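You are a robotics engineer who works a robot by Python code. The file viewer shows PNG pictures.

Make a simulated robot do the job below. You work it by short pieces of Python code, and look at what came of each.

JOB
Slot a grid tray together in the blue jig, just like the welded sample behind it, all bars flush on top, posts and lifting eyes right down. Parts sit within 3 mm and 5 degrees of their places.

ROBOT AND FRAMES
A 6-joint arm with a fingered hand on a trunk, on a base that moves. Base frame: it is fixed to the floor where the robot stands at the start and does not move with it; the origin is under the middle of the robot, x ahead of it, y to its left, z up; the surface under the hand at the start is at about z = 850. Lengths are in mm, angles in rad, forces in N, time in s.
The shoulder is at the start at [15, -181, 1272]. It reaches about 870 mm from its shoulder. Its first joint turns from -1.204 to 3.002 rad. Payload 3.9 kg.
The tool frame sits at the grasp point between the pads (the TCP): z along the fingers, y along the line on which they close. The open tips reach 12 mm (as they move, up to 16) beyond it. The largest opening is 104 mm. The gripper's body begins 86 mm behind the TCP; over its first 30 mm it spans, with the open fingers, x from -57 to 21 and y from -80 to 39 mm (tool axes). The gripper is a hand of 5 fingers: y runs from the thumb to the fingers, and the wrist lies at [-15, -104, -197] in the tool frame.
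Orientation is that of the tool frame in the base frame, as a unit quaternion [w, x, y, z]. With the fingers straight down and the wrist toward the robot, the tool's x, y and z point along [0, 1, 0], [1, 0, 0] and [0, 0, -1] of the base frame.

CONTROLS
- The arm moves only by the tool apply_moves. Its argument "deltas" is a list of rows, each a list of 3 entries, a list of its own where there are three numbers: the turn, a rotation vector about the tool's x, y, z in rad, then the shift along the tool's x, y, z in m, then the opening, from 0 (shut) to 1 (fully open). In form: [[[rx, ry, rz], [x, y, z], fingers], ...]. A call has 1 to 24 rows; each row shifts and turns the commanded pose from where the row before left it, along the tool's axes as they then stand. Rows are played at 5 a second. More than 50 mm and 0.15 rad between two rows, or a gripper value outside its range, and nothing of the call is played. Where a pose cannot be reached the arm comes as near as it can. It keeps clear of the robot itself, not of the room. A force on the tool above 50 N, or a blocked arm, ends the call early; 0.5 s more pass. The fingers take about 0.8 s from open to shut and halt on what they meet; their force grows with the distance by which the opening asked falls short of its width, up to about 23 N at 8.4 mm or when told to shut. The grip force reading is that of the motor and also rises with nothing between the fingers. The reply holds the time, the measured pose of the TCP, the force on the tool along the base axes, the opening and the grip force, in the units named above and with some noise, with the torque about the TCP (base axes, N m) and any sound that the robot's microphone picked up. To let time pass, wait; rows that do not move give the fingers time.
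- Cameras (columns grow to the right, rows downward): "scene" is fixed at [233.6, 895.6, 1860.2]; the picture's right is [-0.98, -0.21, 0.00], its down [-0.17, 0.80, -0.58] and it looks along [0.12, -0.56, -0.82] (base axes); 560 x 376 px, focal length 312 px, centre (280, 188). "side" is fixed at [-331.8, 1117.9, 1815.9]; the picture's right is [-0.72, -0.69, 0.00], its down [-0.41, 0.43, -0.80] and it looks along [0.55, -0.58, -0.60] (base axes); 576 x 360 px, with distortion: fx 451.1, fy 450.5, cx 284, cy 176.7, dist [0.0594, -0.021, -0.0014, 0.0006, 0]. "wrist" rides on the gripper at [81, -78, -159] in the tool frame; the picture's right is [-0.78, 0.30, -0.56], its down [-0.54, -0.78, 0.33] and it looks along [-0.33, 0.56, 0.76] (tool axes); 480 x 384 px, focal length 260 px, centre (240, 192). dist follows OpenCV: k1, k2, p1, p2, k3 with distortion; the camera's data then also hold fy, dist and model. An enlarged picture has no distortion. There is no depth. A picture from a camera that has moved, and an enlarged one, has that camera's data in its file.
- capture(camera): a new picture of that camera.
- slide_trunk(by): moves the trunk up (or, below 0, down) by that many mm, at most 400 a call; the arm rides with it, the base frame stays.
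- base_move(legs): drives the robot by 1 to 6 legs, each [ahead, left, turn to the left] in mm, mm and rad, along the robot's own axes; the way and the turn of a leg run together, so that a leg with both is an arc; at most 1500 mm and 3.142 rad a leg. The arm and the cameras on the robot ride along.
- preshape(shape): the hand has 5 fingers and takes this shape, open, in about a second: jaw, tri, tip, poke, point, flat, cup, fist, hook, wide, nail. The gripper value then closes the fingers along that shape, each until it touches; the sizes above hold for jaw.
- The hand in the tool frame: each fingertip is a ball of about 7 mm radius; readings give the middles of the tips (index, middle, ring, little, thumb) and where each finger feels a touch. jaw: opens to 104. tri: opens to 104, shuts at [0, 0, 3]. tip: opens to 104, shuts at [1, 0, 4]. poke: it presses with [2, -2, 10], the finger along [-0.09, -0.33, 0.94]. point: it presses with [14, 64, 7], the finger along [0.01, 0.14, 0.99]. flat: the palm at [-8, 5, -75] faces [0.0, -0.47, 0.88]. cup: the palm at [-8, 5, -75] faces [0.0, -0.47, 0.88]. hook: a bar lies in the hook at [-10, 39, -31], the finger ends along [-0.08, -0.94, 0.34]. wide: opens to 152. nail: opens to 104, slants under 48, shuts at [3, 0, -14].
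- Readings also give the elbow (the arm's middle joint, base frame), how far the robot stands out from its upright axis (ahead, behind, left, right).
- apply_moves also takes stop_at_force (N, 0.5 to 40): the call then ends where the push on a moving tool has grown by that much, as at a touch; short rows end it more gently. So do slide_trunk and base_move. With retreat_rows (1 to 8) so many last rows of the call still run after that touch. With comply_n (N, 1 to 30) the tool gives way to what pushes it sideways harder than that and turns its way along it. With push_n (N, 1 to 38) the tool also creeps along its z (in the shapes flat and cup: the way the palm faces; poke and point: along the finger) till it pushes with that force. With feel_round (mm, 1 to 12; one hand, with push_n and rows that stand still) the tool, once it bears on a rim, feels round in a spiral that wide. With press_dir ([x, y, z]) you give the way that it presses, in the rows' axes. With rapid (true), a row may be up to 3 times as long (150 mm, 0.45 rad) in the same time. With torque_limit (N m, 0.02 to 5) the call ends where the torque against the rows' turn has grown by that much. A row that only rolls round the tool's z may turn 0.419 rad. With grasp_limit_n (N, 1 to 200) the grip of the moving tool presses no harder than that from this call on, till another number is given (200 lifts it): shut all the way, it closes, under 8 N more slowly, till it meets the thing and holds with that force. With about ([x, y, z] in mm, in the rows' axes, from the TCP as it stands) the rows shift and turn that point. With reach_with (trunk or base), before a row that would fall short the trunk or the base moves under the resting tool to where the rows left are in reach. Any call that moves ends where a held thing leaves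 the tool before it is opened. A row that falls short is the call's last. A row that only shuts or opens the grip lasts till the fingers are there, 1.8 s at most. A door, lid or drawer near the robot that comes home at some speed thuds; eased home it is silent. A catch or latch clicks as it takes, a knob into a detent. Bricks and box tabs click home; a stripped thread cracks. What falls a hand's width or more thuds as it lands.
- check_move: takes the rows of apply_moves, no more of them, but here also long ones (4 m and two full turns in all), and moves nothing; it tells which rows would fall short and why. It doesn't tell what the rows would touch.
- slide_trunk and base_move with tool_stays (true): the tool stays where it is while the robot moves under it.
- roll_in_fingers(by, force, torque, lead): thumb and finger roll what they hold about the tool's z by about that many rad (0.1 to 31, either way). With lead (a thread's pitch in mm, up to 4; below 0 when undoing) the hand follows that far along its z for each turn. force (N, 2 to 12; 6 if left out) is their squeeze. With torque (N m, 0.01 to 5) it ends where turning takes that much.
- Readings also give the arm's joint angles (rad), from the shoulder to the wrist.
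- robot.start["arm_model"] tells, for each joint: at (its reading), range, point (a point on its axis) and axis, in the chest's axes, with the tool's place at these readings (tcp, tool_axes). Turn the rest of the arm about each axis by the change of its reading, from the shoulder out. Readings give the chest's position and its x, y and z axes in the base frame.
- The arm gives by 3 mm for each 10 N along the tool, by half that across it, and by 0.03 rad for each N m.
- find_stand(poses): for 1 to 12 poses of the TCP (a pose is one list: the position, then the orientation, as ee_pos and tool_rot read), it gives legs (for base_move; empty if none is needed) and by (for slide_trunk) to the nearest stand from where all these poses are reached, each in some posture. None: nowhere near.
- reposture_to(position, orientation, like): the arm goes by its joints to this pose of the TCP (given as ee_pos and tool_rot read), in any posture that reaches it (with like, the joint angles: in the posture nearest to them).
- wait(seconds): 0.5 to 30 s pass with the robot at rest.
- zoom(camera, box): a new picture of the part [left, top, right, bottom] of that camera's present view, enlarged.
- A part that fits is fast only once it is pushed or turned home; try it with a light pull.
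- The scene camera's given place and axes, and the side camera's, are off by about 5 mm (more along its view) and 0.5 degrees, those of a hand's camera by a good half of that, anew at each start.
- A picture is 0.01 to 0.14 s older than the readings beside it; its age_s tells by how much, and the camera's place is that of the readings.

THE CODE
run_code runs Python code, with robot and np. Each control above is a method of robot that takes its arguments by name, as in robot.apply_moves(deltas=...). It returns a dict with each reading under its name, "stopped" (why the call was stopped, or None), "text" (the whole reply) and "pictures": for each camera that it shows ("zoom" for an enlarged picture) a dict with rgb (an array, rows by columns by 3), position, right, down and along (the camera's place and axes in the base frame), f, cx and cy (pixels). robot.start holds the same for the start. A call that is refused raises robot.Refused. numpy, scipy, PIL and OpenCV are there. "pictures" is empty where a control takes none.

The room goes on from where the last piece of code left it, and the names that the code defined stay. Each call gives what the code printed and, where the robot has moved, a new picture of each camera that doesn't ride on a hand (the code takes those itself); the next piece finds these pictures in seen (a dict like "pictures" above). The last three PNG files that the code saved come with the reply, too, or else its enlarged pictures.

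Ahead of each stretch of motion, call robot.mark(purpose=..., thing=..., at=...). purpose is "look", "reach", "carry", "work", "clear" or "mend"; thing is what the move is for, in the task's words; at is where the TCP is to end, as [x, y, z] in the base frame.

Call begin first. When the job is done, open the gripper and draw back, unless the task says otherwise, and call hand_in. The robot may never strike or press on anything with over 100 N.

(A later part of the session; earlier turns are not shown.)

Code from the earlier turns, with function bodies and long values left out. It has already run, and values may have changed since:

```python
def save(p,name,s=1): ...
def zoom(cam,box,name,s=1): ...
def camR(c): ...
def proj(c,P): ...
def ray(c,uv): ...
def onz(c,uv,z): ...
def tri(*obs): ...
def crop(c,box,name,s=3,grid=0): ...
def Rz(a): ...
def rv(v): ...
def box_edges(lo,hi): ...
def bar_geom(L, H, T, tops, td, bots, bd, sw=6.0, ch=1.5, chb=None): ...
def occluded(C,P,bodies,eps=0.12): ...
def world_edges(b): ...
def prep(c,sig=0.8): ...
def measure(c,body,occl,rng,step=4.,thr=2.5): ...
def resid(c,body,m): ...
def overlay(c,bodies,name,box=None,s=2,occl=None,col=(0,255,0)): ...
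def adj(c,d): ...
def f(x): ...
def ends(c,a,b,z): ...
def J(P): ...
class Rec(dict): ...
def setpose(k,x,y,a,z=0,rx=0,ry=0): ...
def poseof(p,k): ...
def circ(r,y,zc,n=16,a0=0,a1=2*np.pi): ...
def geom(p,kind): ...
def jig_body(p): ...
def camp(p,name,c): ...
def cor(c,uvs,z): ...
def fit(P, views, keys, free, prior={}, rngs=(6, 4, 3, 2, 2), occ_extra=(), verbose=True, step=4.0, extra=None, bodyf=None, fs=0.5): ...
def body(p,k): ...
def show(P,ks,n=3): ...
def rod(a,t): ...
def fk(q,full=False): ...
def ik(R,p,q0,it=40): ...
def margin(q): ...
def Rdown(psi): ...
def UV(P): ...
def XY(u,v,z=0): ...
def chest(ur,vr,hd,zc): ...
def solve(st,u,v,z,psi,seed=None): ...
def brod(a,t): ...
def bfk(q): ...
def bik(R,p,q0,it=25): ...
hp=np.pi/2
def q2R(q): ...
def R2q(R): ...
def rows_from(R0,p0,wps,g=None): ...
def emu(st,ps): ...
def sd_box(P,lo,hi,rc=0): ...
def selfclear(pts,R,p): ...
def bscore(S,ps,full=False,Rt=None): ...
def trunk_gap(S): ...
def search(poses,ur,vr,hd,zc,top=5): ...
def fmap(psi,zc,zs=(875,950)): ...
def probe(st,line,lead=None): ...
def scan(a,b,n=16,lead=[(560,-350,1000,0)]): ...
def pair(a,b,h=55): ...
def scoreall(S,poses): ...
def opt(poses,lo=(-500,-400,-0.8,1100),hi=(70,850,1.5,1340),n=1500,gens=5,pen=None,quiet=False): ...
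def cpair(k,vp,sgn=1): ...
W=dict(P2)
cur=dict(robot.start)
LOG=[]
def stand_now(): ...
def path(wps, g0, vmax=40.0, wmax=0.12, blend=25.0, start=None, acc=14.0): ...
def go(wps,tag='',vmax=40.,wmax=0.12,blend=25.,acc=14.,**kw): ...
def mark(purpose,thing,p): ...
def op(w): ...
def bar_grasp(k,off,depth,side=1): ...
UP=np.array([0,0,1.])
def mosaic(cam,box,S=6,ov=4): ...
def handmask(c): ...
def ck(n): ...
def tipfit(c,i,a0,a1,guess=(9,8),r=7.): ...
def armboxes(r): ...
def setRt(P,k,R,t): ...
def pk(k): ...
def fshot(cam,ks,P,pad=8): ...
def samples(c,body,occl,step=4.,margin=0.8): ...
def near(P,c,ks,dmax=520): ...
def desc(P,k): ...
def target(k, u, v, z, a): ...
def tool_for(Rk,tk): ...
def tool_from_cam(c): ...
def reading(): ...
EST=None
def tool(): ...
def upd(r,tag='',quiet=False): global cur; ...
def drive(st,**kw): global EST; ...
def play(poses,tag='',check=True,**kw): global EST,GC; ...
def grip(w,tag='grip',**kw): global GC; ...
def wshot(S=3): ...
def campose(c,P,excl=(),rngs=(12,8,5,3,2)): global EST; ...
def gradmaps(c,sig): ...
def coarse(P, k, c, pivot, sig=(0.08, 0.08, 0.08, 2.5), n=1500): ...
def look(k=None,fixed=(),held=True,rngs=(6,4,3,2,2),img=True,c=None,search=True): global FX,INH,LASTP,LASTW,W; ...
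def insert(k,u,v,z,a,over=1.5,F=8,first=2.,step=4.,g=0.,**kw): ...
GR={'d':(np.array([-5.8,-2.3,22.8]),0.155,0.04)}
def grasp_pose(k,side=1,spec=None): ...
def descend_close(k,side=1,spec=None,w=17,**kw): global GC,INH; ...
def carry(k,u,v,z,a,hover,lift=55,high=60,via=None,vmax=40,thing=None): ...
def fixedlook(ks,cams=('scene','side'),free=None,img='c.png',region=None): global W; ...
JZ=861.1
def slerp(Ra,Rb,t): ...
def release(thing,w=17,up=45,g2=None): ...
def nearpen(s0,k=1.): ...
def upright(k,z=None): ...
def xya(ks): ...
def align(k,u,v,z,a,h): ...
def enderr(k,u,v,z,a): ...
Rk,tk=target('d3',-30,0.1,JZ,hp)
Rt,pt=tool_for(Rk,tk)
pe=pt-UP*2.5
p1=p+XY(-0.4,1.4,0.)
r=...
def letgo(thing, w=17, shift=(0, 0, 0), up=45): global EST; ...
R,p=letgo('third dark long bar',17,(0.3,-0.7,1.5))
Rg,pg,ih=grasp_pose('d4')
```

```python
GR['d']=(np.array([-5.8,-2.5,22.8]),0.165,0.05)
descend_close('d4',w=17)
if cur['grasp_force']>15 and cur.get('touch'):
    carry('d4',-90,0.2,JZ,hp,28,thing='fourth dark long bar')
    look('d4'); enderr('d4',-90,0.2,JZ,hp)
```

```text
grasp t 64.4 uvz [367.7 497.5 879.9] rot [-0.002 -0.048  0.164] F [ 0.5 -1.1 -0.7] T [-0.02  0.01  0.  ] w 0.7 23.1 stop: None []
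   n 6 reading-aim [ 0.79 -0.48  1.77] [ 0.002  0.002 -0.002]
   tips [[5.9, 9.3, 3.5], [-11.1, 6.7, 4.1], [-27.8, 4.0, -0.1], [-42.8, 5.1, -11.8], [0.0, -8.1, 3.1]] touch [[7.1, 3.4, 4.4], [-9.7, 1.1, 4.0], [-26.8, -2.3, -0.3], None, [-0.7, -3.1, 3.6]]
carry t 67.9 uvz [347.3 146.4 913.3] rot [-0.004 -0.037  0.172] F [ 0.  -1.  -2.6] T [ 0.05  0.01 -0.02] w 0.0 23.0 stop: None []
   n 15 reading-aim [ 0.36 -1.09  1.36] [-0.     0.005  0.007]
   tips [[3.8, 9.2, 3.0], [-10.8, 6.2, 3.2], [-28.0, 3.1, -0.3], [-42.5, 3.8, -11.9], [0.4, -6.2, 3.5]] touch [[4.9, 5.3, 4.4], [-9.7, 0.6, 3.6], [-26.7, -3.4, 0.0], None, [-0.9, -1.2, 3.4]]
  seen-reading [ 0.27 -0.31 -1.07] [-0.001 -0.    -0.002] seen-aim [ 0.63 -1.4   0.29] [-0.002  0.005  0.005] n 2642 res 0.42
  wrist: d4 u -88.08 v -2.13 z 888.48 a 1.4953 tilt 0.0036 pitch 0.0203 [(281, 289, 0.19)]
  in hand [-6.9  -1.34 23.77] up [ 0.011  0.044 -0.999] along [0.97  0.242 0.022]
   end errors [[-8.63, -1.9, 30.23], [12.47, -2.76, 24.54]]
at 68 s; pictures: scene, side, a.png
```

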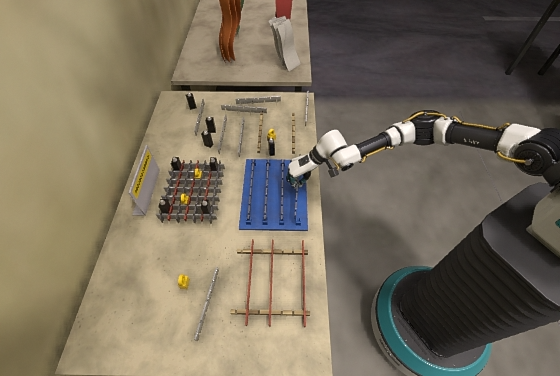

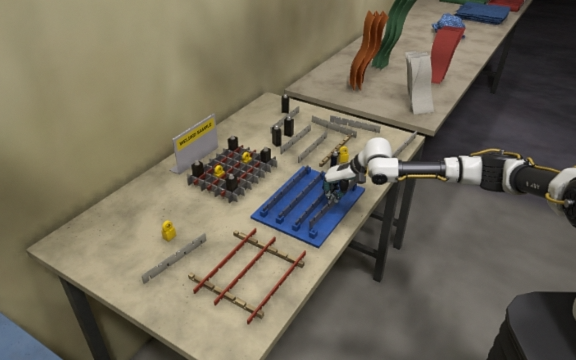

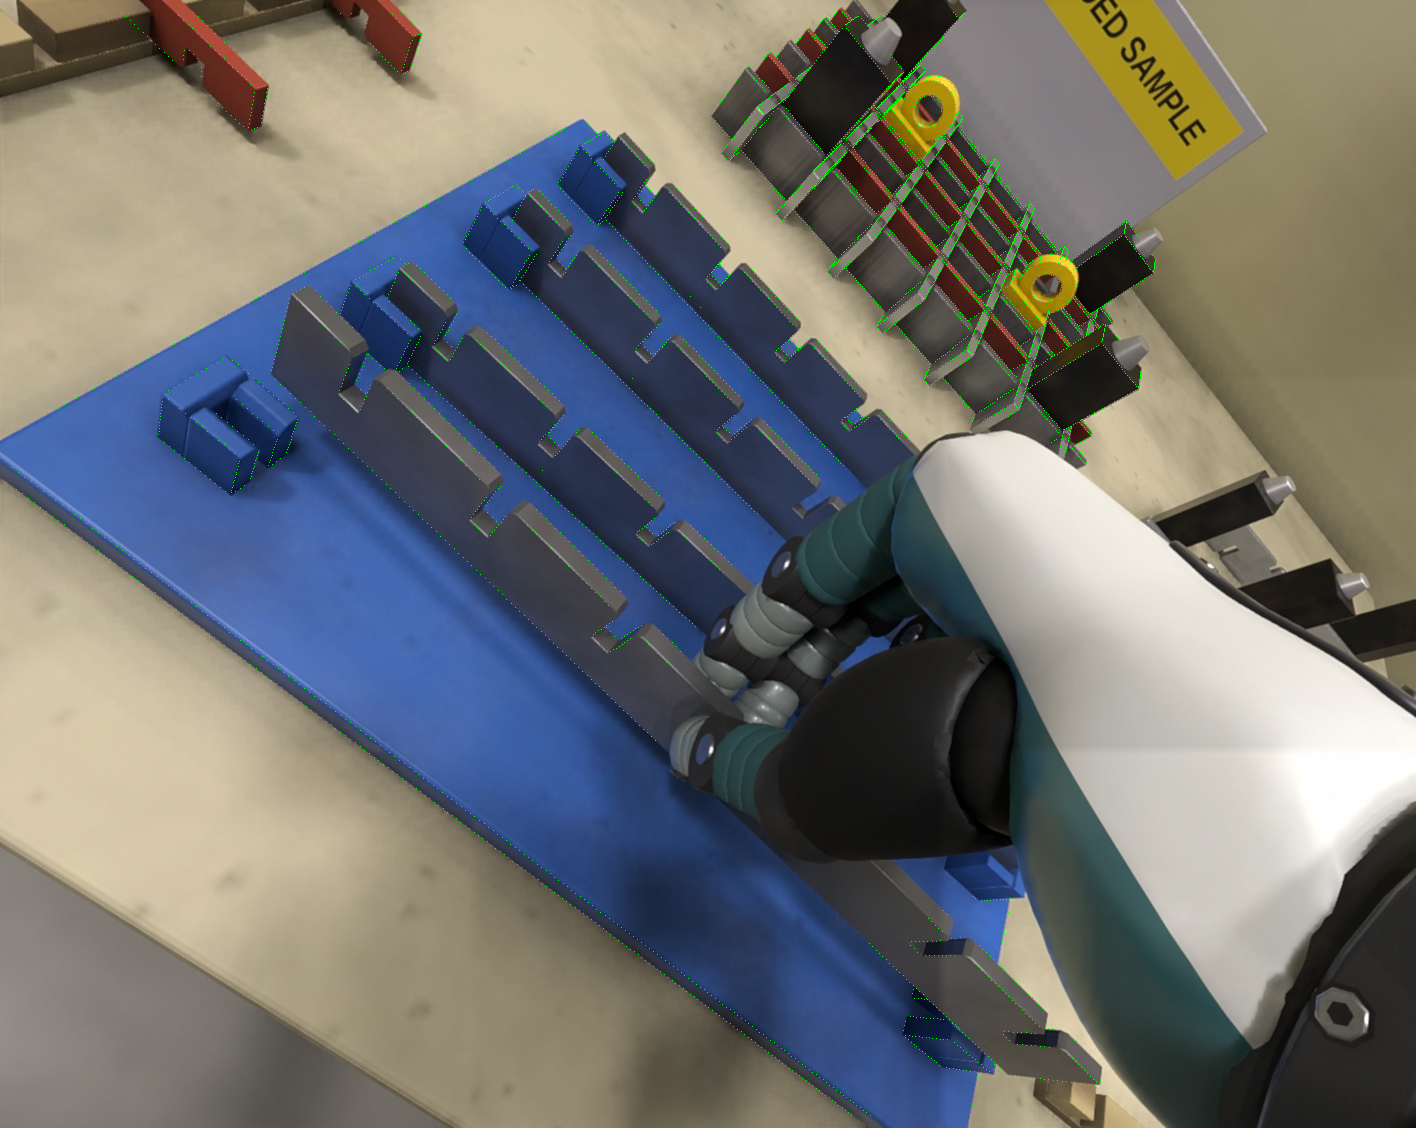

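```python
align('d4',-90,0.2,JZ,hp,23); look('d4',img=False); E=enderr('d4',-90,0.2,JZ,hp)
def insert(k,u,v,z,a,over=2.5,F=10,h1=None,step=4.,g=0.,comply=1.5,slow=6.):
    # first row takes out the error at height h1, then down: slowly through the lead-in
    Rk,tk=target(k,u,v,z,a); Rt,pt=tool_for(Rk,tk); R,p=tool(); h=p[2]-pt[2]
    h1=h-0.5 if h1 is None else min(h1,h)
    play([(Rt,pt+UP*h1,g)],'centre',check=False)
    hs=list(np.arange(h1-2,h1-slow-.01,-2.)); n=int(np.ceil((hs[-1]+over)/step)); hs+=list(np.linspace(hs[-1],-over,n+1)[1:])
    kw=dict(comply_n=comply) if comply else {}
    return play([(Rt,pt+UP*x,g) for x in hs],'insert',stop_at_force=F,**kw)
if np.abs(E[:,:2]).max()<3 and E[:,2].min()>20:
    insert('d4',-90,0.2,JZ,hp,h1=21); look('d4')
```

```text
align t 69.3 uvz [345.2 148.3 909. ] rot [ 0.017 -0.043  0.246] F [ 0.6 -0.3 -2.6] T [-0.01 -0.05 -0.03] w 0.0 23.4 stop: None []
   n 4 reading-aim [0.08 0.39 1.02] [0.001 0.    0.   ]
  seen-reading [-0.76 -0.44 -0.61] [ 0.    -0.002 -0.002] seen-aim [-0.68 -0.05  0.41] [ 0.001 -0.002 -0.001] n 2535 res 0.41
  wrist: d4 u -90.29 v 0.94 z 884.21 a 1.6615 tilt -0.0185 pitch -0.0231 [(265, 270, 0.15)]
  in hand [-6.26 -0.82 24.09] up [-0.008  0.024 -1.   ] along [ 0.988  0.153 -0.004]
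   end errors [[12.42, 1.35, 19.87], [-12.99, 0.12, 26.35]]
at 69 s; pictures: scene, side, 354_zoom.png, 355_zoom.png, 356_zoom.png
```

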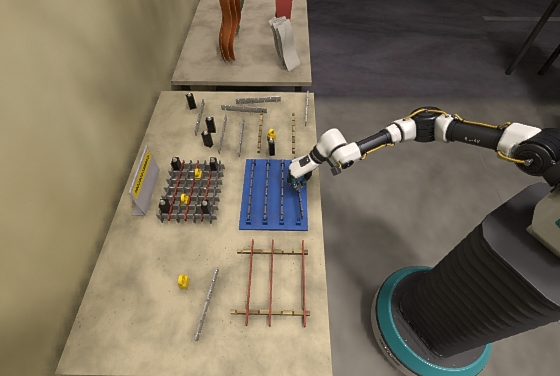

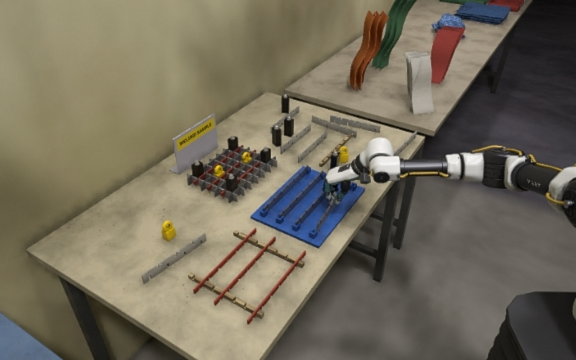

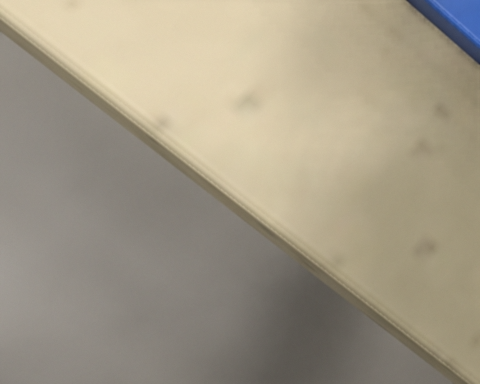

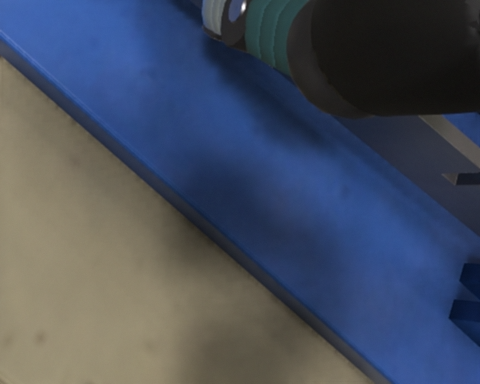

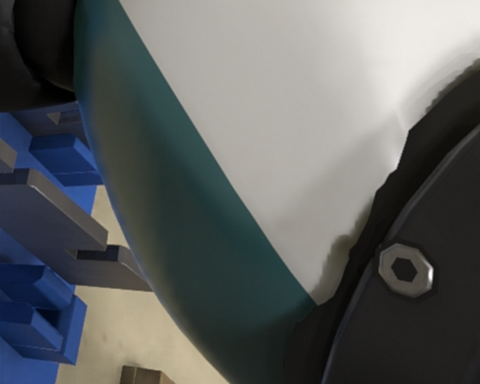

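```python
print(cur['fingertips'],cur.get('touch'))
def pause(s=0.5):
    r=upd(robot.wait(seconds=s),'wait'); print('   tips',r['fingertips']); return r
for i in range(2):
    pause(0.5); look('d4',img=(i==1))
```

```text
[[7.7, 8.0, 3.6], [-12.3, 7.1, 3.0], [-28.2, 4.6, 0.8], [-42.5, 3.8, -11.9], [0.4, -6.2, 3.5]] [[8.7, 4.0, 4.0], [-10.9, 1.8, 3.2], [-26.9, -0.7, 1.0], None, [-1.3, -1.4, 2.9]]
wait t 69.8 uvz [344.8 148.4 909.1] rot [ 0.016 -0.044  0.246] F [-0.5 -0.7 -2.6] T [-0.02  0.01  0.01] w 0.0 23.1 stop: None []
   tips [[7.7, 8.0, 3.6], [-12.3, 7.1, 3.0], [-28.2, 4.6, 0.8], [-42.5, 3.8, -11.9], [0.4, -6.2, 3.5]]
  seen-reading [-0.83 -0.39 -0.68] [ 0.001 -0.    -0.002] seen-aim [-0.47  0.13  0.03] [-0.001 -0.     0.   ] n 2553 res 0.43
  wrist: d4 u -90.77 v 1.04 z 884.25 a 1.6626 tilt -0.0183 pitch -0.0227 [(265, 270, 0.17)]
  in hand [-6.25 -0.83 24.08] up [-0.009  0.025 -1.   ] along [ 0.988  0.152 -0.005]
wait t 70.3 uvz [344.8 148.2 909.1] rot [ 0.016 -0.044  0.246] F [-0.6 -0.1 -2.8] T [ 0.01 -0.02 -0.01] w 0.0 23.0 stop: None []
   tips [[7.7, 8.0, 3.6], [-12.3, 7.1, 3.0], [-28.2, 4.6, 0.8], [-42.5, 3.8, -11.9], [0.4, -6.2, 3.5]]
  seen-reading [-0.87 -0.3  -0.63] [ 0.001 -0.    -0.002] seen-aim [ 0.04 -0.03  0.05] [ 0. -0. -0.] n 2557 res 0.42
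  wrist: d4 u -90.72 v 1.04 z 884.28 a 1.6622 tilt -0.0182 pitch -0.0232 [(264, 269, 0.16)]
  in hand [-6.24 -0.82 24.11] up [-0.009  0.025 -1.   ] along [ 0.988  0.152 -0.005]
at 70 s; pictures: scene, side, a.png
```

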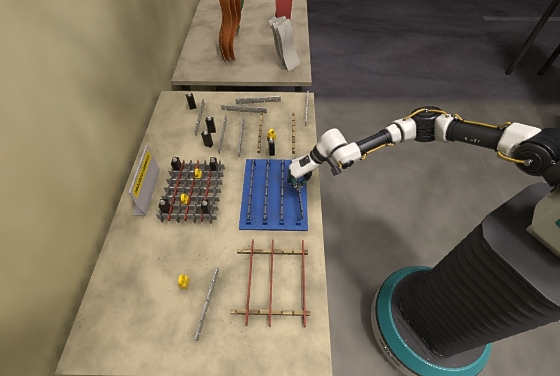

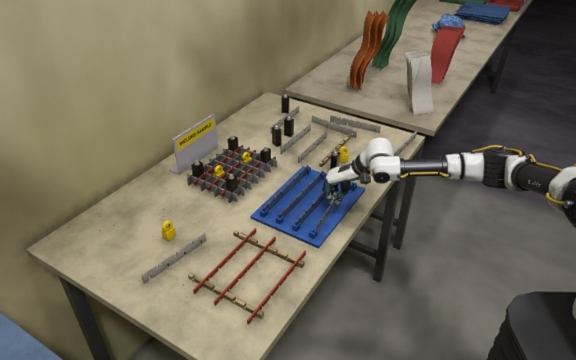

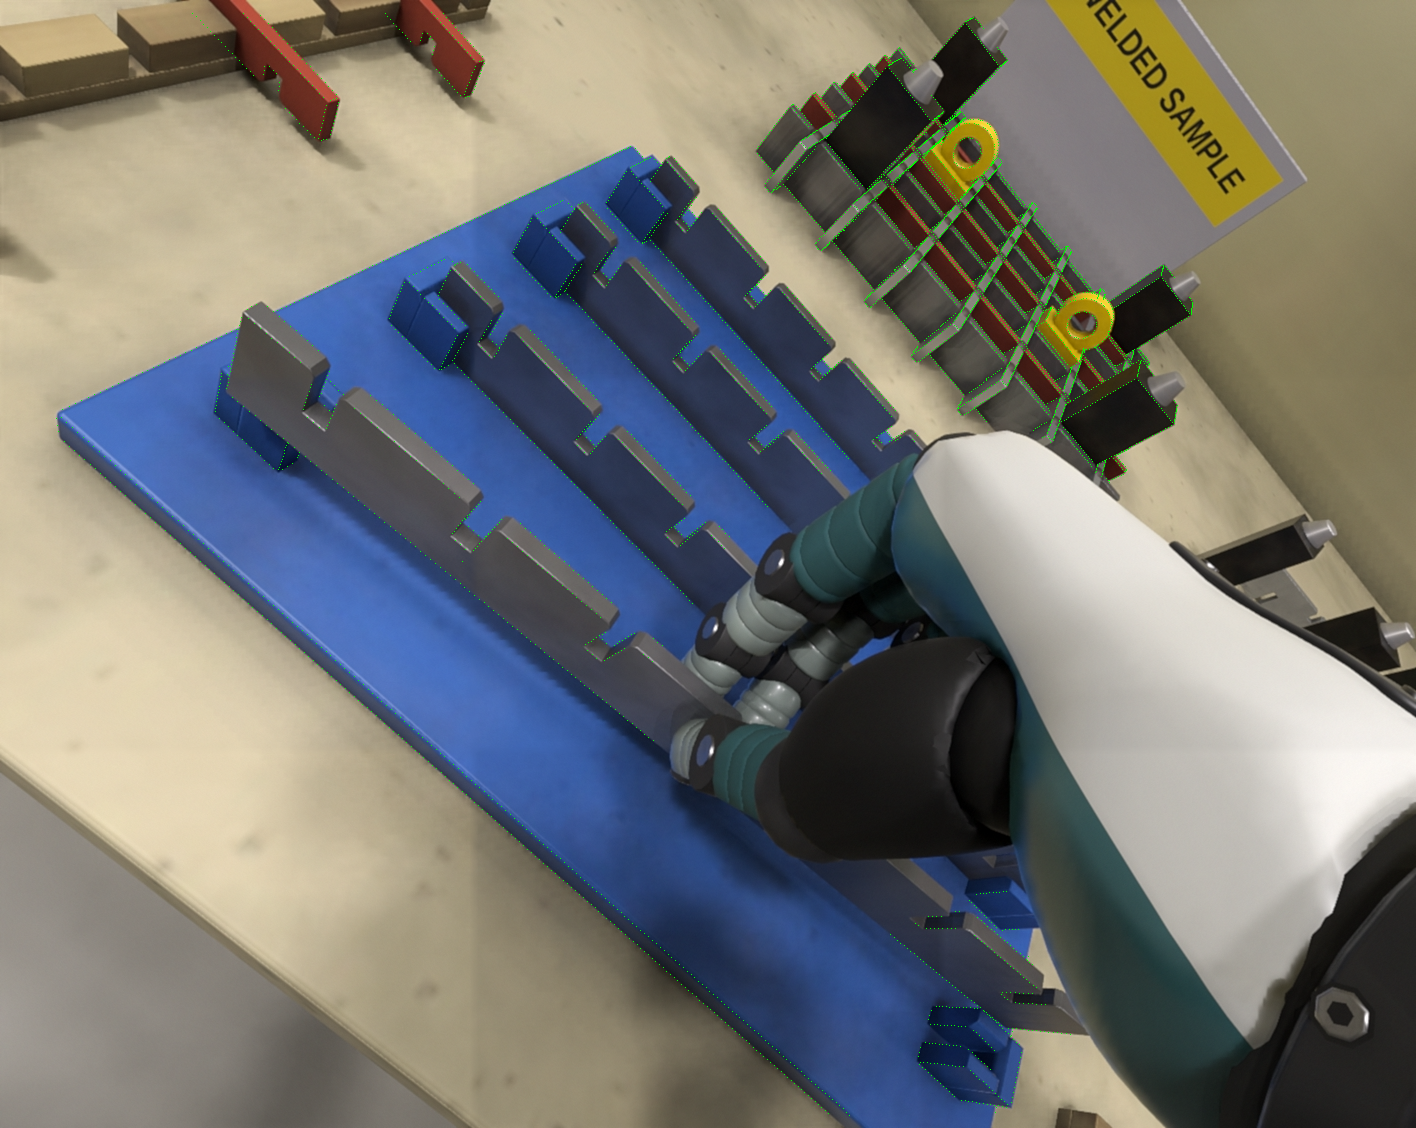

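```python
Rk,tk=target('d4',-90,0.2,JZ,hp); Rt,pt=tool_for(Rk,tk); R,p=tool()
Ry=Rz(0.075)@Rt
play([(Ry,pt+UP*24,0.),(Rz(0.035)@Rt,pt+UP*23.5,0.),(Rz(0.008)@Rt,pt+UP*23,0.),(Rt,pt+UP*22.5,0.),(Rt,pt+UP*22.5,0.),(Rt,pt+UP*22.5,0.)],'align')
look('d4'); E=enderr('d4',-90,0.2,JZ,hp)
if np.abs(E[:,:2]).max()<2.5 and E[:,2].min()>20:
    insert('d4',-90,0.2,JZ,hp,h1=21); look('d4')
```

```text
align t 71.6 uvz [347.8 148.4 909. ] rot [-0.003 -0.028  0.152] F [-0.8  0.8 -4. ] T [ 0.03 -0.02  0.  ] w 0.0 23.5 stop: None []
   n 6 reading-aim [2.17 0.59 1.34] [ 0.004 -0.003 -0.001]
  seen-reading [-1.72 -0.13 -1.31] [-0.001  0.001 -0.001] seen-aim [0.45 0.45 0.03] [ 0.004 -0.002 -0.002] n 2632 res 0.42
  wrist: d4 u -89.44 v 0.73 z 883.50 a 1.5669 tilt -0.0026 pitch -0.0098 [(270, 275, 0.16)]
  in hand [-6.27 -0.75 24.21] up [-0.015  0.023 -1.   ] along [ 0.988  0.155 -0.011]
   end errors [[0.01, 0.54, 21.03], [1.1, 0.52, 23.77]]
centre t 72.2 uvz [346.6 149.  908. ] rot [-0.012 -0.026  0.152] F [ 0.3  0.4 -2.7] T [-0.03  0.03 -0.04] w 0.0 23.2 stop: None []
   n 1 reading-aim [1.04 1.07 1.77] [ 0.001 -0.002 -0.003]
insert t 73.7 uvz [349.2 149.3 906. ] rot [-0.016 -0.028  0.155] F [ 0.6 -0.2  1.7] T [0.04 0.03 0.  ] w 0.0 22.6 stop: stopped in row 5: the force on the tool changed by as much as was asked; the commanded pose now lies on the row's line, as far along as the tool got []
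   n 8 reading-aim [ 3.64  1.38 23.27] [-0.002 -0.004 -0.   ]
  seen-reading [-2.27 -0.9  -1.23] [ 0.003 -0.001 -0.001] seen-aim [-2.27 -0.9  -1.23] [ 0.003 -0.001 -0.001] n 2598 res 0.41
  wrist: d4 u -89.32 v 1.31 z 881.20 a 1.4868 tilt 0.0277 pitch 0.0009 [(291, 294, 0.18)]
  in hand [-5.53 -1.44 23.62] up [-0.021  0.056 -0.998] along [ 0.972  0.236 -0.007]
at 74 s; pictures: scene, side, a.png
```

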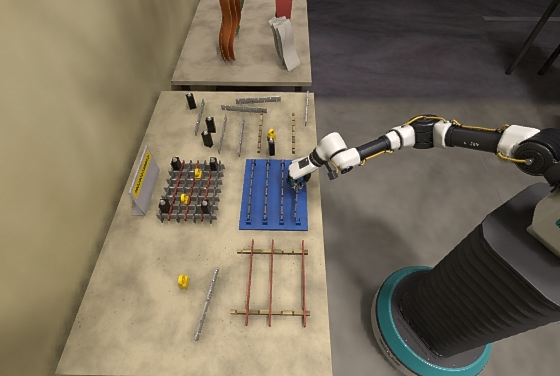

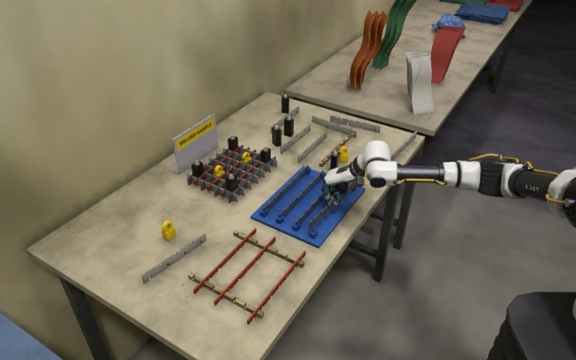

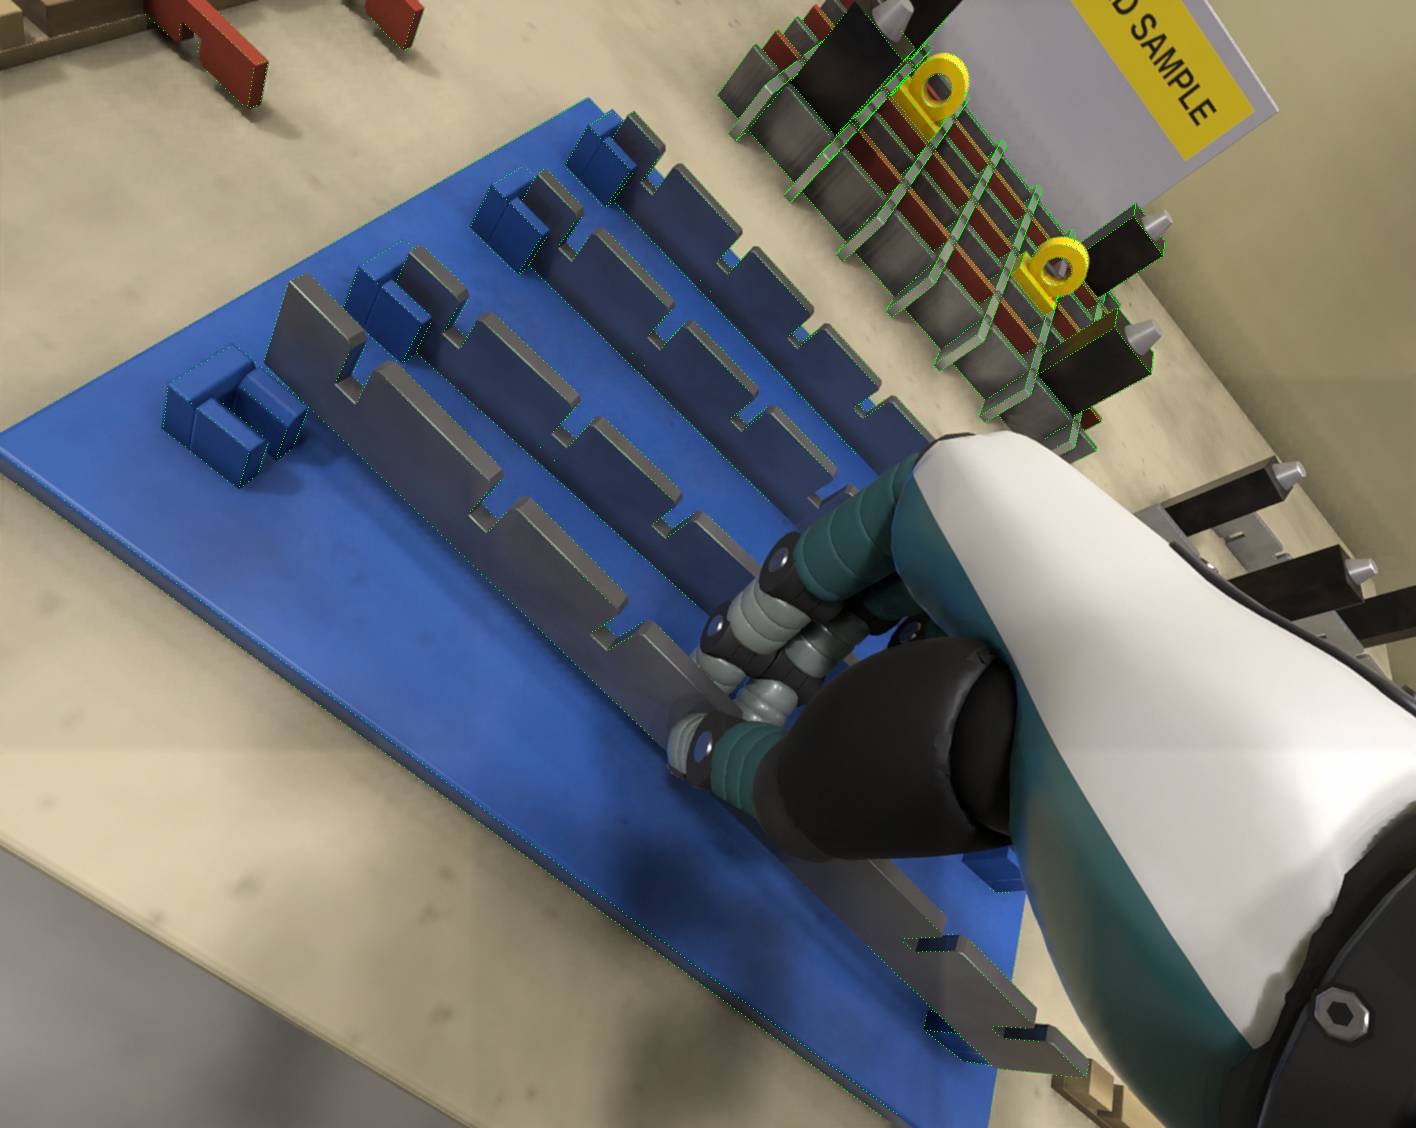

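```python
for tag,r in LOG:
    if r['gripper_width']<3: print(tag.ljust(7),r['t'],r['grasp_force'],r['fingertips'],'|',r.get('touch'))
print(cur['text'])
crop(LASTW,(600,560,900,880),'a.png',3)
c=fshot('scene',['d4'],W); save(c,'b.png',2); c=fshot('side',['d4'],W); save(c,'c.png',3)
```

```text
close   10.8 23.4 [[7.6, 4.2, 4.7], [-10.6, 6.1, 3.7], [-28.6, 4.6, 2.4], [-42.5, 3.4, -12.3], [0.0, -9.5, 3.1]] | [[8.1, 1.2, 5.3], [-10.9, 0.9, 3.8], [-28.6, 0.8, 2.2], None, [-0.9, -3.9, 2.6]]
carry   15.0 23.4 [[7.0, 7.2, 4.7], [-9.6, 6.0, 3.4], [-26.7, 3.2, -0.5], [-41.8, 2.3, -12.3], [2.6, -8.5, 3.8]] | [[8.6, 3.6, 5.4], [-9.7, 0.5, 2.9], [-26.9, -2.0, -0.2], None, [0.8, -3.2, 3.1]]
align   16.6 23.0 [[5.3, 7.9, 5.1], [-9.6, 6.0, 3.4], [-26.7, 3.2, -0.5], [-41.8, 2.3, -12.3], [1.0, -7.6, 3.2]] | [[5.8, 3.2, 4.6], [-8.5, 1.2, 2.9], [-26.6, -2.7, -0.2], None, [-0.5, -2.9, 3.7]]
insert  18.7 23.0 [[5.3, 7.9, 5.1], [-9.6, 6.0, 3.4], [-26.7, 3.2, -0.5], [-41.8, 2.3, -12.3], [1.0, -7.6, 3.2]] | [[5.9, 3.0, 5.7], [-9.2, 1.3, 2.3], [-27.1, -2.9, 0.0], None, [0.8, -2.0, 2.9]]
seat    19.2 22.6 [[5.3, 7.9, 5.1], [-9.6, 6.0, 3.4], [-26.7, 3.2, -0.5], [-41.8, 2.3, -12.3], [1.0, -7.6, 3.2]] | [[6.8, 3.4, 5.0], [-9.1, -0.3, 3.3], [-27.1, -2.0, 0.1], None, [-0.7, -2.9, 3.2]]
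grasp   27.1 22.8 [[2.5, 7.9, 4.8], [-11.1, 6.4, 4.1], [-28.5, 4.4, 1.4], [-42.9, 1.4, -13.9], [-0.1, -7.5, 3.3]] | [[3.3, 2.6, 5.7], [-9.1, 2.6, 3.2], [-27.5, -1.9, 0.7], None, [-1.2, -1.7, 3.4]]
carry   30.9 23.1 [[7.7, 7.0, 5.5], [-11.2, 6.2, 3.0], [-27.0, 3.0, 0.0], [-42.9, 1.4, -13.9], [1.7, -7.1, 2.6]] | [[7.9, 3.3, 5.2], [-9.9, 1.1, 1.7], [-25.3, -2.1, 0.5], None, [1.3, -3.3, 2.5]]
insert  33.2 22.9 [[3.6, 6.4, 5.4], [-11.0, 5.7, 3.5], [-27.6, 2.5, 0.0], [-42.9, 1.4, -13.9], [0.3, -6.7, 2.8]] | [[5.0, 3.8, 5.3], [-10.1, 1.6, 3.2], [-26.1, -2.2, 0.0], None, [-1.6, -3.6, 2.8]]
seat    34.3 23.3 [[3.6, 6.4, 5.4], [-11.0, 5.7, 3.5], [-27.6, 2.5, 0.0], [-42.9, 1.4, -13.9], [0.3, -6.7, 2.8]] | [[5.2, 2.8, 4.5], [-9.9, 0.5, 3.7], [-27.4, -2.6, 0.6], None, [-1.6, -3.2, 2.7]]
grasp   45.1 23.2 [[13.7, 7.3, 3.5], [-11.0, 3.8, 3.2], [-28.3, 2.0, 0.4], [-43.7, 4.2, -12.4], [5.3, -8.4, 3.5]] | [[13.9, 3.2, 3.7], [-9.8, -1.0, 1.7], [-26.2, -2.5, 0.0], None, [4.3, -4.1, 2.9]]
carry   49.3 22.9 [[7.9, 6.6, 4.6], [-11.1, 6.2, 3.1], [-26.3, 2.2, 1.1], [-42.8, 3.7, -11.7], [0.8, -8.7, 1.8]] | [[8.2, 3.4, 4.2], [-10.1, 0.1, 2.9], [-25.8, -2.0, -0.4], None, [0.2, -3.3, 3.0]]
align   50.2 22.7 [[7.9, 6.6, 4.6], [-11.1, 6.2, 3.1], [-26.3, 2.2, 1.1], [-42.8, 3.7, -11.7], [0.8, -8.7, 1.8]] | [[8.1, 3.0, 4.1], [-10.7, -0.6, 2.5], [-26.0, -2.2, -0.1], None, [0.7, -2.4, 3.7]]
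insert  52.5 22.8 [[4.7, 6.0, 5.1], [-11.1, 6.2, 3.1], [-28.2, 2.0, -0.3], [-42.8, 3.7, -11.7], [-1.6, -6.9, 0.9]] | [[4.9, 3.2, 3.9], [-10.2, -0.4, 2.6], [-26.9, -2.6, -0.5], None, [-1.0, -3.3, 2.9]]
seat    54.3 23.0 [[4.7, 6.0, 5.1], [-10.8, 6.3, 3.4], [-26.6, 3.4, -0.3], [-42.8, 3.7, -11.7], [-0.8, -6.9, 2.9]] | [[4.4, 2.9, 3.7], [-9.4, 0.7, 3.2], [-26.6, -1.6, -1.1], None, [-1.7, -2.5, 1.5]]
shift   55.0 22.6 [[4.7, 6.0, 5.1], [-9.9, 5.6, 3.4], [-26.5, 3.0, -0.4], [-42.8, 3.7, -11.7], [-0.8, -6.9, 2.9]] | [[5.4, 3.6, 4.3], [-10.3, 1.4, 2.6], [-25.9, -1.5, -0.9], None, [-2.1, -2.8, 2.3]]
seat    56.7 23.6 [[4.0, 7.7, 4.1], [-11.7, 5.9, 4.2], [-26.5, 3.0, -0.4], [-42.8, 3.7, -11.7], [0.5, -7.0, 2.5]] | [[3.3, 4.4, 4.4], [-10.3, 1.1, 3.9], [-27.0, -1.7, 0.5], None, [-1.2, -1.7, 2.1]]
grasp   64.4 23.1 [[5.9, 9.3, 3.5], [-11.1, 6.7, 4.1], [-27.8, 4.0, -0.1], [-42.8, 5.1, -11.8], [0.0, -8.1, 3.1]] | [[7.1, 3.4, 4.4], [-9.7, 1.1, 4.0], [-26.8, -2.3, -0.3], None, [-0.7, -3.1, 3.6]]
carry   67.9 23.0 [[3.8, 9.2, 3.0], [-10.8, 6.2, 3.2], [-28.0, 3.1, -0.3], [-42.5, 3.8, -11.9], [0.4, -6.2, 3.5]] | [[4.9, 5.3, 4.4], [-9.7, 0.6, 3.6], [-26.7, -3.4, 0.0], None, [-0.9, -1.2, 3.4]]
align   69.3 23.4 [[7.7, 8.0, 3.6], [-12.3, 7.1, 3.0], [-28.2, 4.6, 0.8], [-42.5, 3.8, -11.9], [0.4, -6.2, 3.5]] | [[8.7, 4.0, 4.0], [-10.9, 1.8, 3.2], [-26.9, -0.7, 1.0], None, [-1.3, -1.4, 2.9]]
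wait    69.8 23.1 [[7.7, 8.0, 3.6], [-12.3, 7.1, 3.0], [-28.2, 4.6, 0.8], [-42.5, 3.8, -11.9], [0.4, -6.2, 3.5]] | [[7.8, 3.6, 3.6], [-11.3, 1.9, 2.0], [-27.0, -0.8, 1.1], None, [-0.9, -1.6, 2.7]]
wait    70.3 23.0 [[7.7, 8.0, 3.6], [-12.3, 7.1, 3.0], [-28.2, 4.6, 0.8], [-42.5, 3.8, -11.9], [0.4, -6.2, 3.5]] | [[8.2, 4.2, 3.7], [-11.0, 1.8, 2.3], [-27.6, -0.9, 0.5], None, [-1.3, -2.1, 3.3]]
align   71.6 23.5 [[6.7, 8.4, 4.0], [-10.6, 7.0, 4.3], [-28.2, 4.6, 0.8], [-42.5, 3.8, -11.9], [0.4, -6.2, 3.5]] | [[5.7, 5.1, 4.3], [-11.7, 3.1, 3.2], [-27.2, -1.3, 0.2], None, [-0.7, -1.3, 2.8]]
centre  72.2 23.2 [[2.8, 9.1, 3.9], [-11.3, 6.1, 3.8], [-28.3, 1.5, 0.6], [-42.5, 3.8, -11.9], [-0.5, -6.4, 3.1]] | [[4.2, 4.8, 3.8], [-11.2, 1.3, 2.8], [-26.3, -3.0, 0.2], None, [-2.0, -1.5, 3.6]]
insert  73.7 22.6 [[5.9, 8.4, 4.3], [-11.3, 6.1, 3.8], [-27.1, 3.1, -0.1], [-42.5, 3.8, -11.9], [0.5, -6.5, 3.0]] | [[6.9, 5.4, 4.6], [-8.8, 1.6, 2.6], [-26.1, -1.2, -0.7], None, [0.3, -1.3, 2.8]]
t: 73.7
ee_pos: [314.6, 212.8, 906.0]
tool_rot: [0.015, 0.575, 0.818, 0.006]
force: [0.6, -0.1, 1.7]
ft_torque: [0.03, 0.04, 0.0]
gripper_width: 0.0
grasp_force: 22.6
shape: jaw
fingertips: [[5.9, 8.4, 4.3], [-11.3, 6.1, 3.8], [-27.1, 3.1, -0.1], [-42.5, 3.8, -11.9], [0.5, -6.5, 3.0]]
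touch: [[6.9, 5.4, 4.6], [-8.8, 1.6, 2.6], [-26.1, -1.2, -0.7], -, [0.3, -1.3, 2.8]]
joint angles: [0.028, 1.086, 0.0, 1.445, 0.824, -0.888, 0.398]
elbow: [-81.7, 53.5, 1118.3]
joints allow a turn about the tool's z of: [1.92, -1.047]
trunk travel left (down, up): [-375.0, 82.0]
robot x, y, heading: [-441.2, 361.7, 0.758]
stands out: [485.0, 324.0, 294.0, 695.0]
chest position: [-456.8, 341.9, 1272.1]
chest axes: [[0.7238, 0.6897, -0.0194], [-0.6898, 0.724, 0.0045], [0.0171, 0.0101, 0.9998]]
stopped in row 5: the force on the tool changed by as much as was asked; the commanded pose now lies on the row's line, as far along as the tool got
at 74 s; pictures: a.png, b.png, c.png
```

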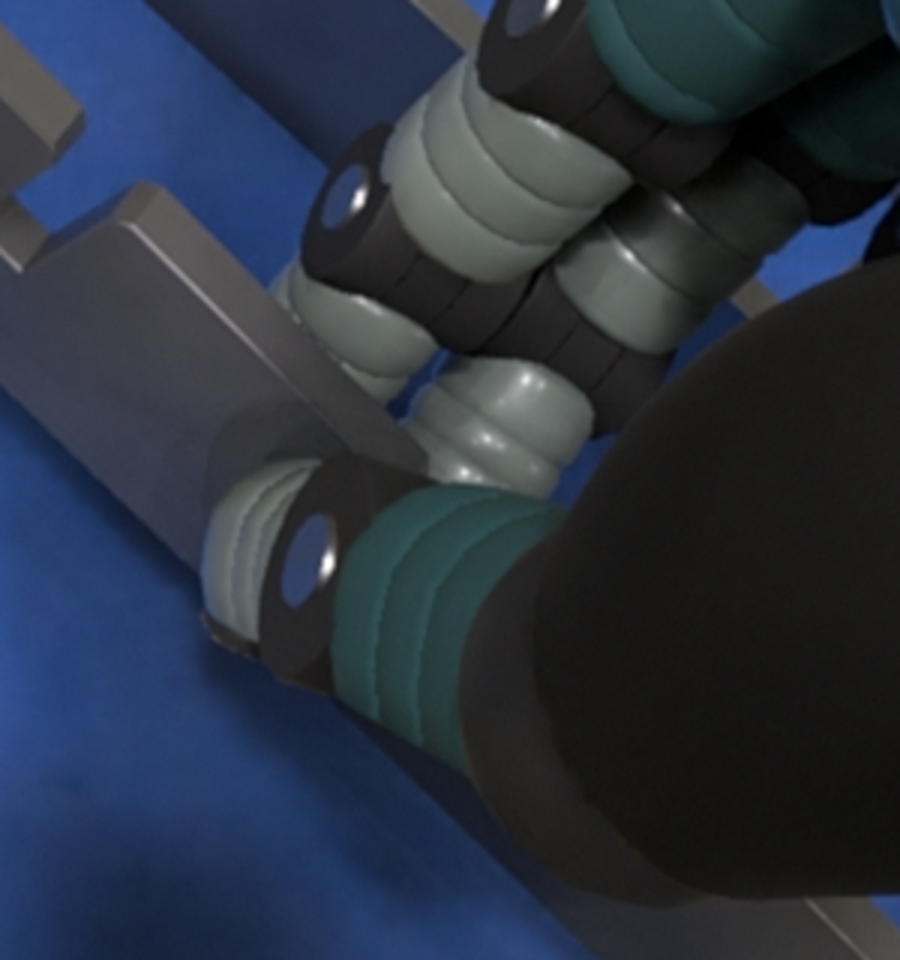

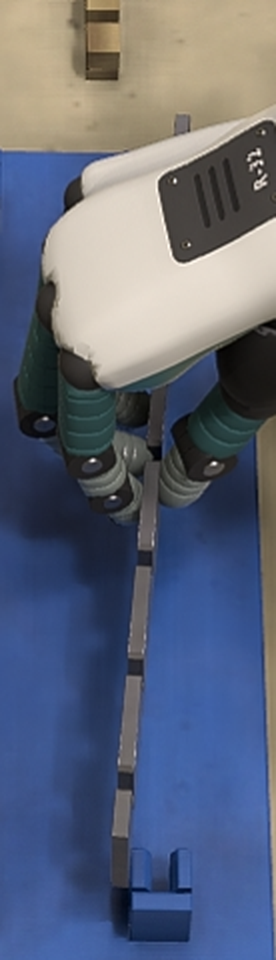

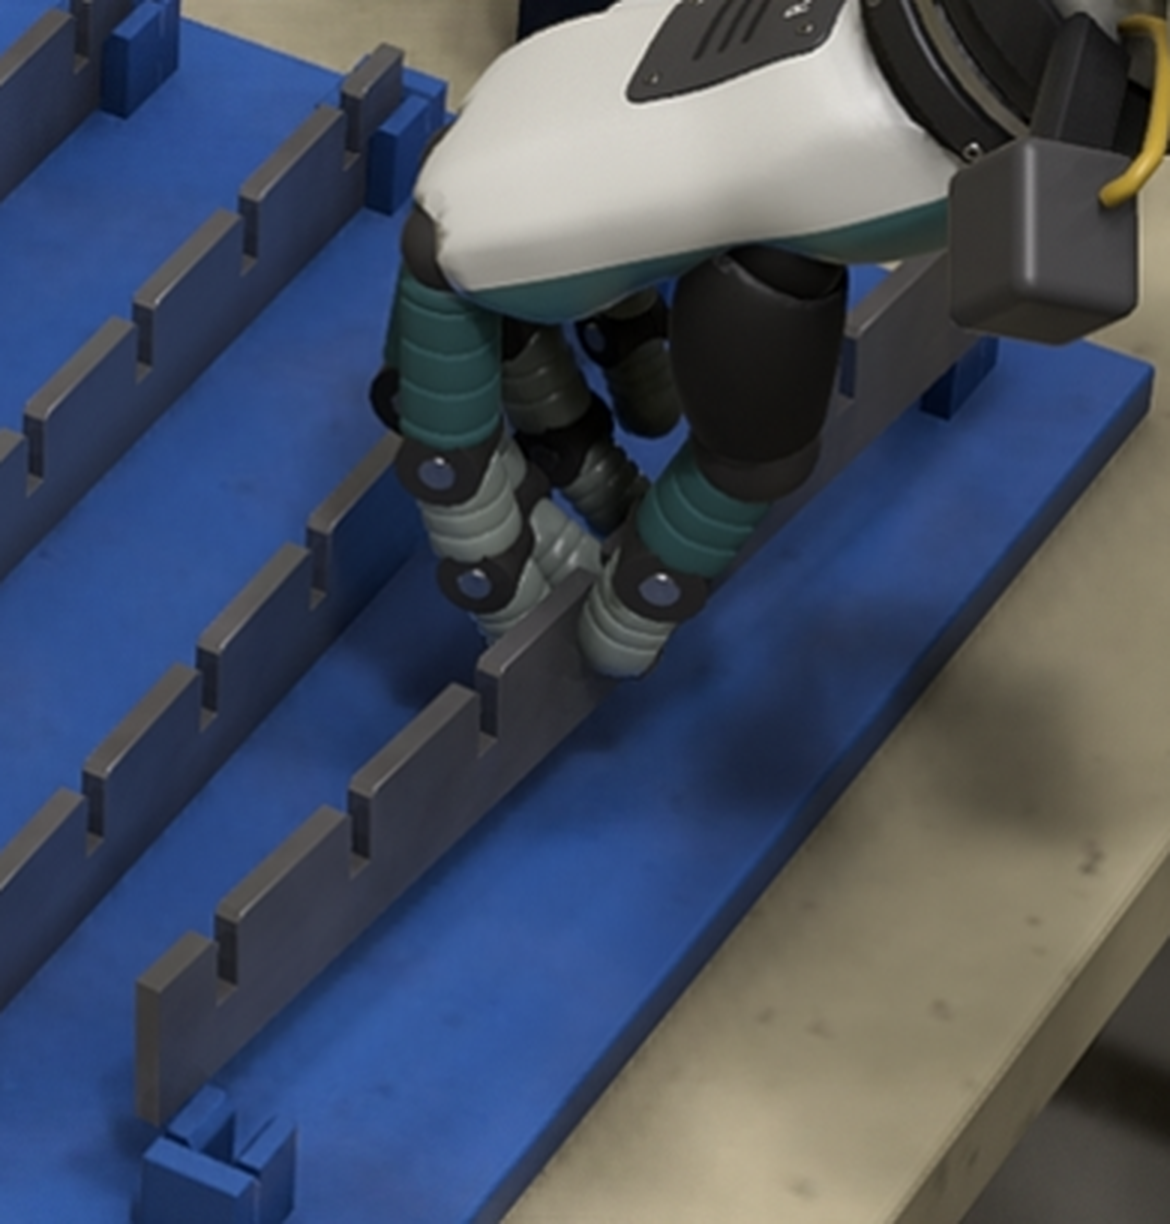

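```python
R,p=tool(); mark('mend','fourth dark long bar',p-UP*20)
play([(R,p+UP*2.5,0.),(R,p+UP*4,0.)]+[(R,p+UP*4,0.)]*4,'lift',grasp_limit_n=14)
print(cur['fingertips'],cur.get('touch'))
look('d4'); E=enderr('d4',-90,0.2,JZ,hp)
```

```text
lift t 74.9 uvz [347.6 150.4 907.3] rot [-0.016 -0.028  0.155] F [-0.   0.3 -2.4] T [ 0.03  0.01 -0.02] w 0.0 14.1 stop: None []
   n 6 reading-aim [ 0.64  1.93 -1.47] [-0.003  0.001  0.001]
[[6.3, 10.0, 5.0], [-10.4, 7.6, 3.9], [-27.6, 2.8, -0.9], [-42.5, 3.8, -11.9], [0.5, -6.5, 3.0]] [[7.1, 6.0, 4.4], [-10.6, 2.2, 2.8], [-26.4, -1.9, -0.4], None, [-0.3, -0.9, 3.1]]
  seen-reading [-0.96 -1.59 -0.41] [ 0.002 -0.001 -0.001] seen-aim [-0.32  0.34 -1.87] [-0.001  0.001 -0.   ] n 2610 res 0.42
  wrist: d4 u -89.42 v 2.01 z 882.58 a 1.4971 tilt 0.0257 pitch -0.0006 [(287, 294, 0.17)]
  in hand [-5.18 -1.17 24.37] up [-0.022  0.053 -0.998] along [ 0.974  0.226 -0.01 ]
   end errors [[-9.73, 2.19, 21.4], [10.89, 1.43, 21.57]]
at 75 s; pictures: scene, side, a.png
```

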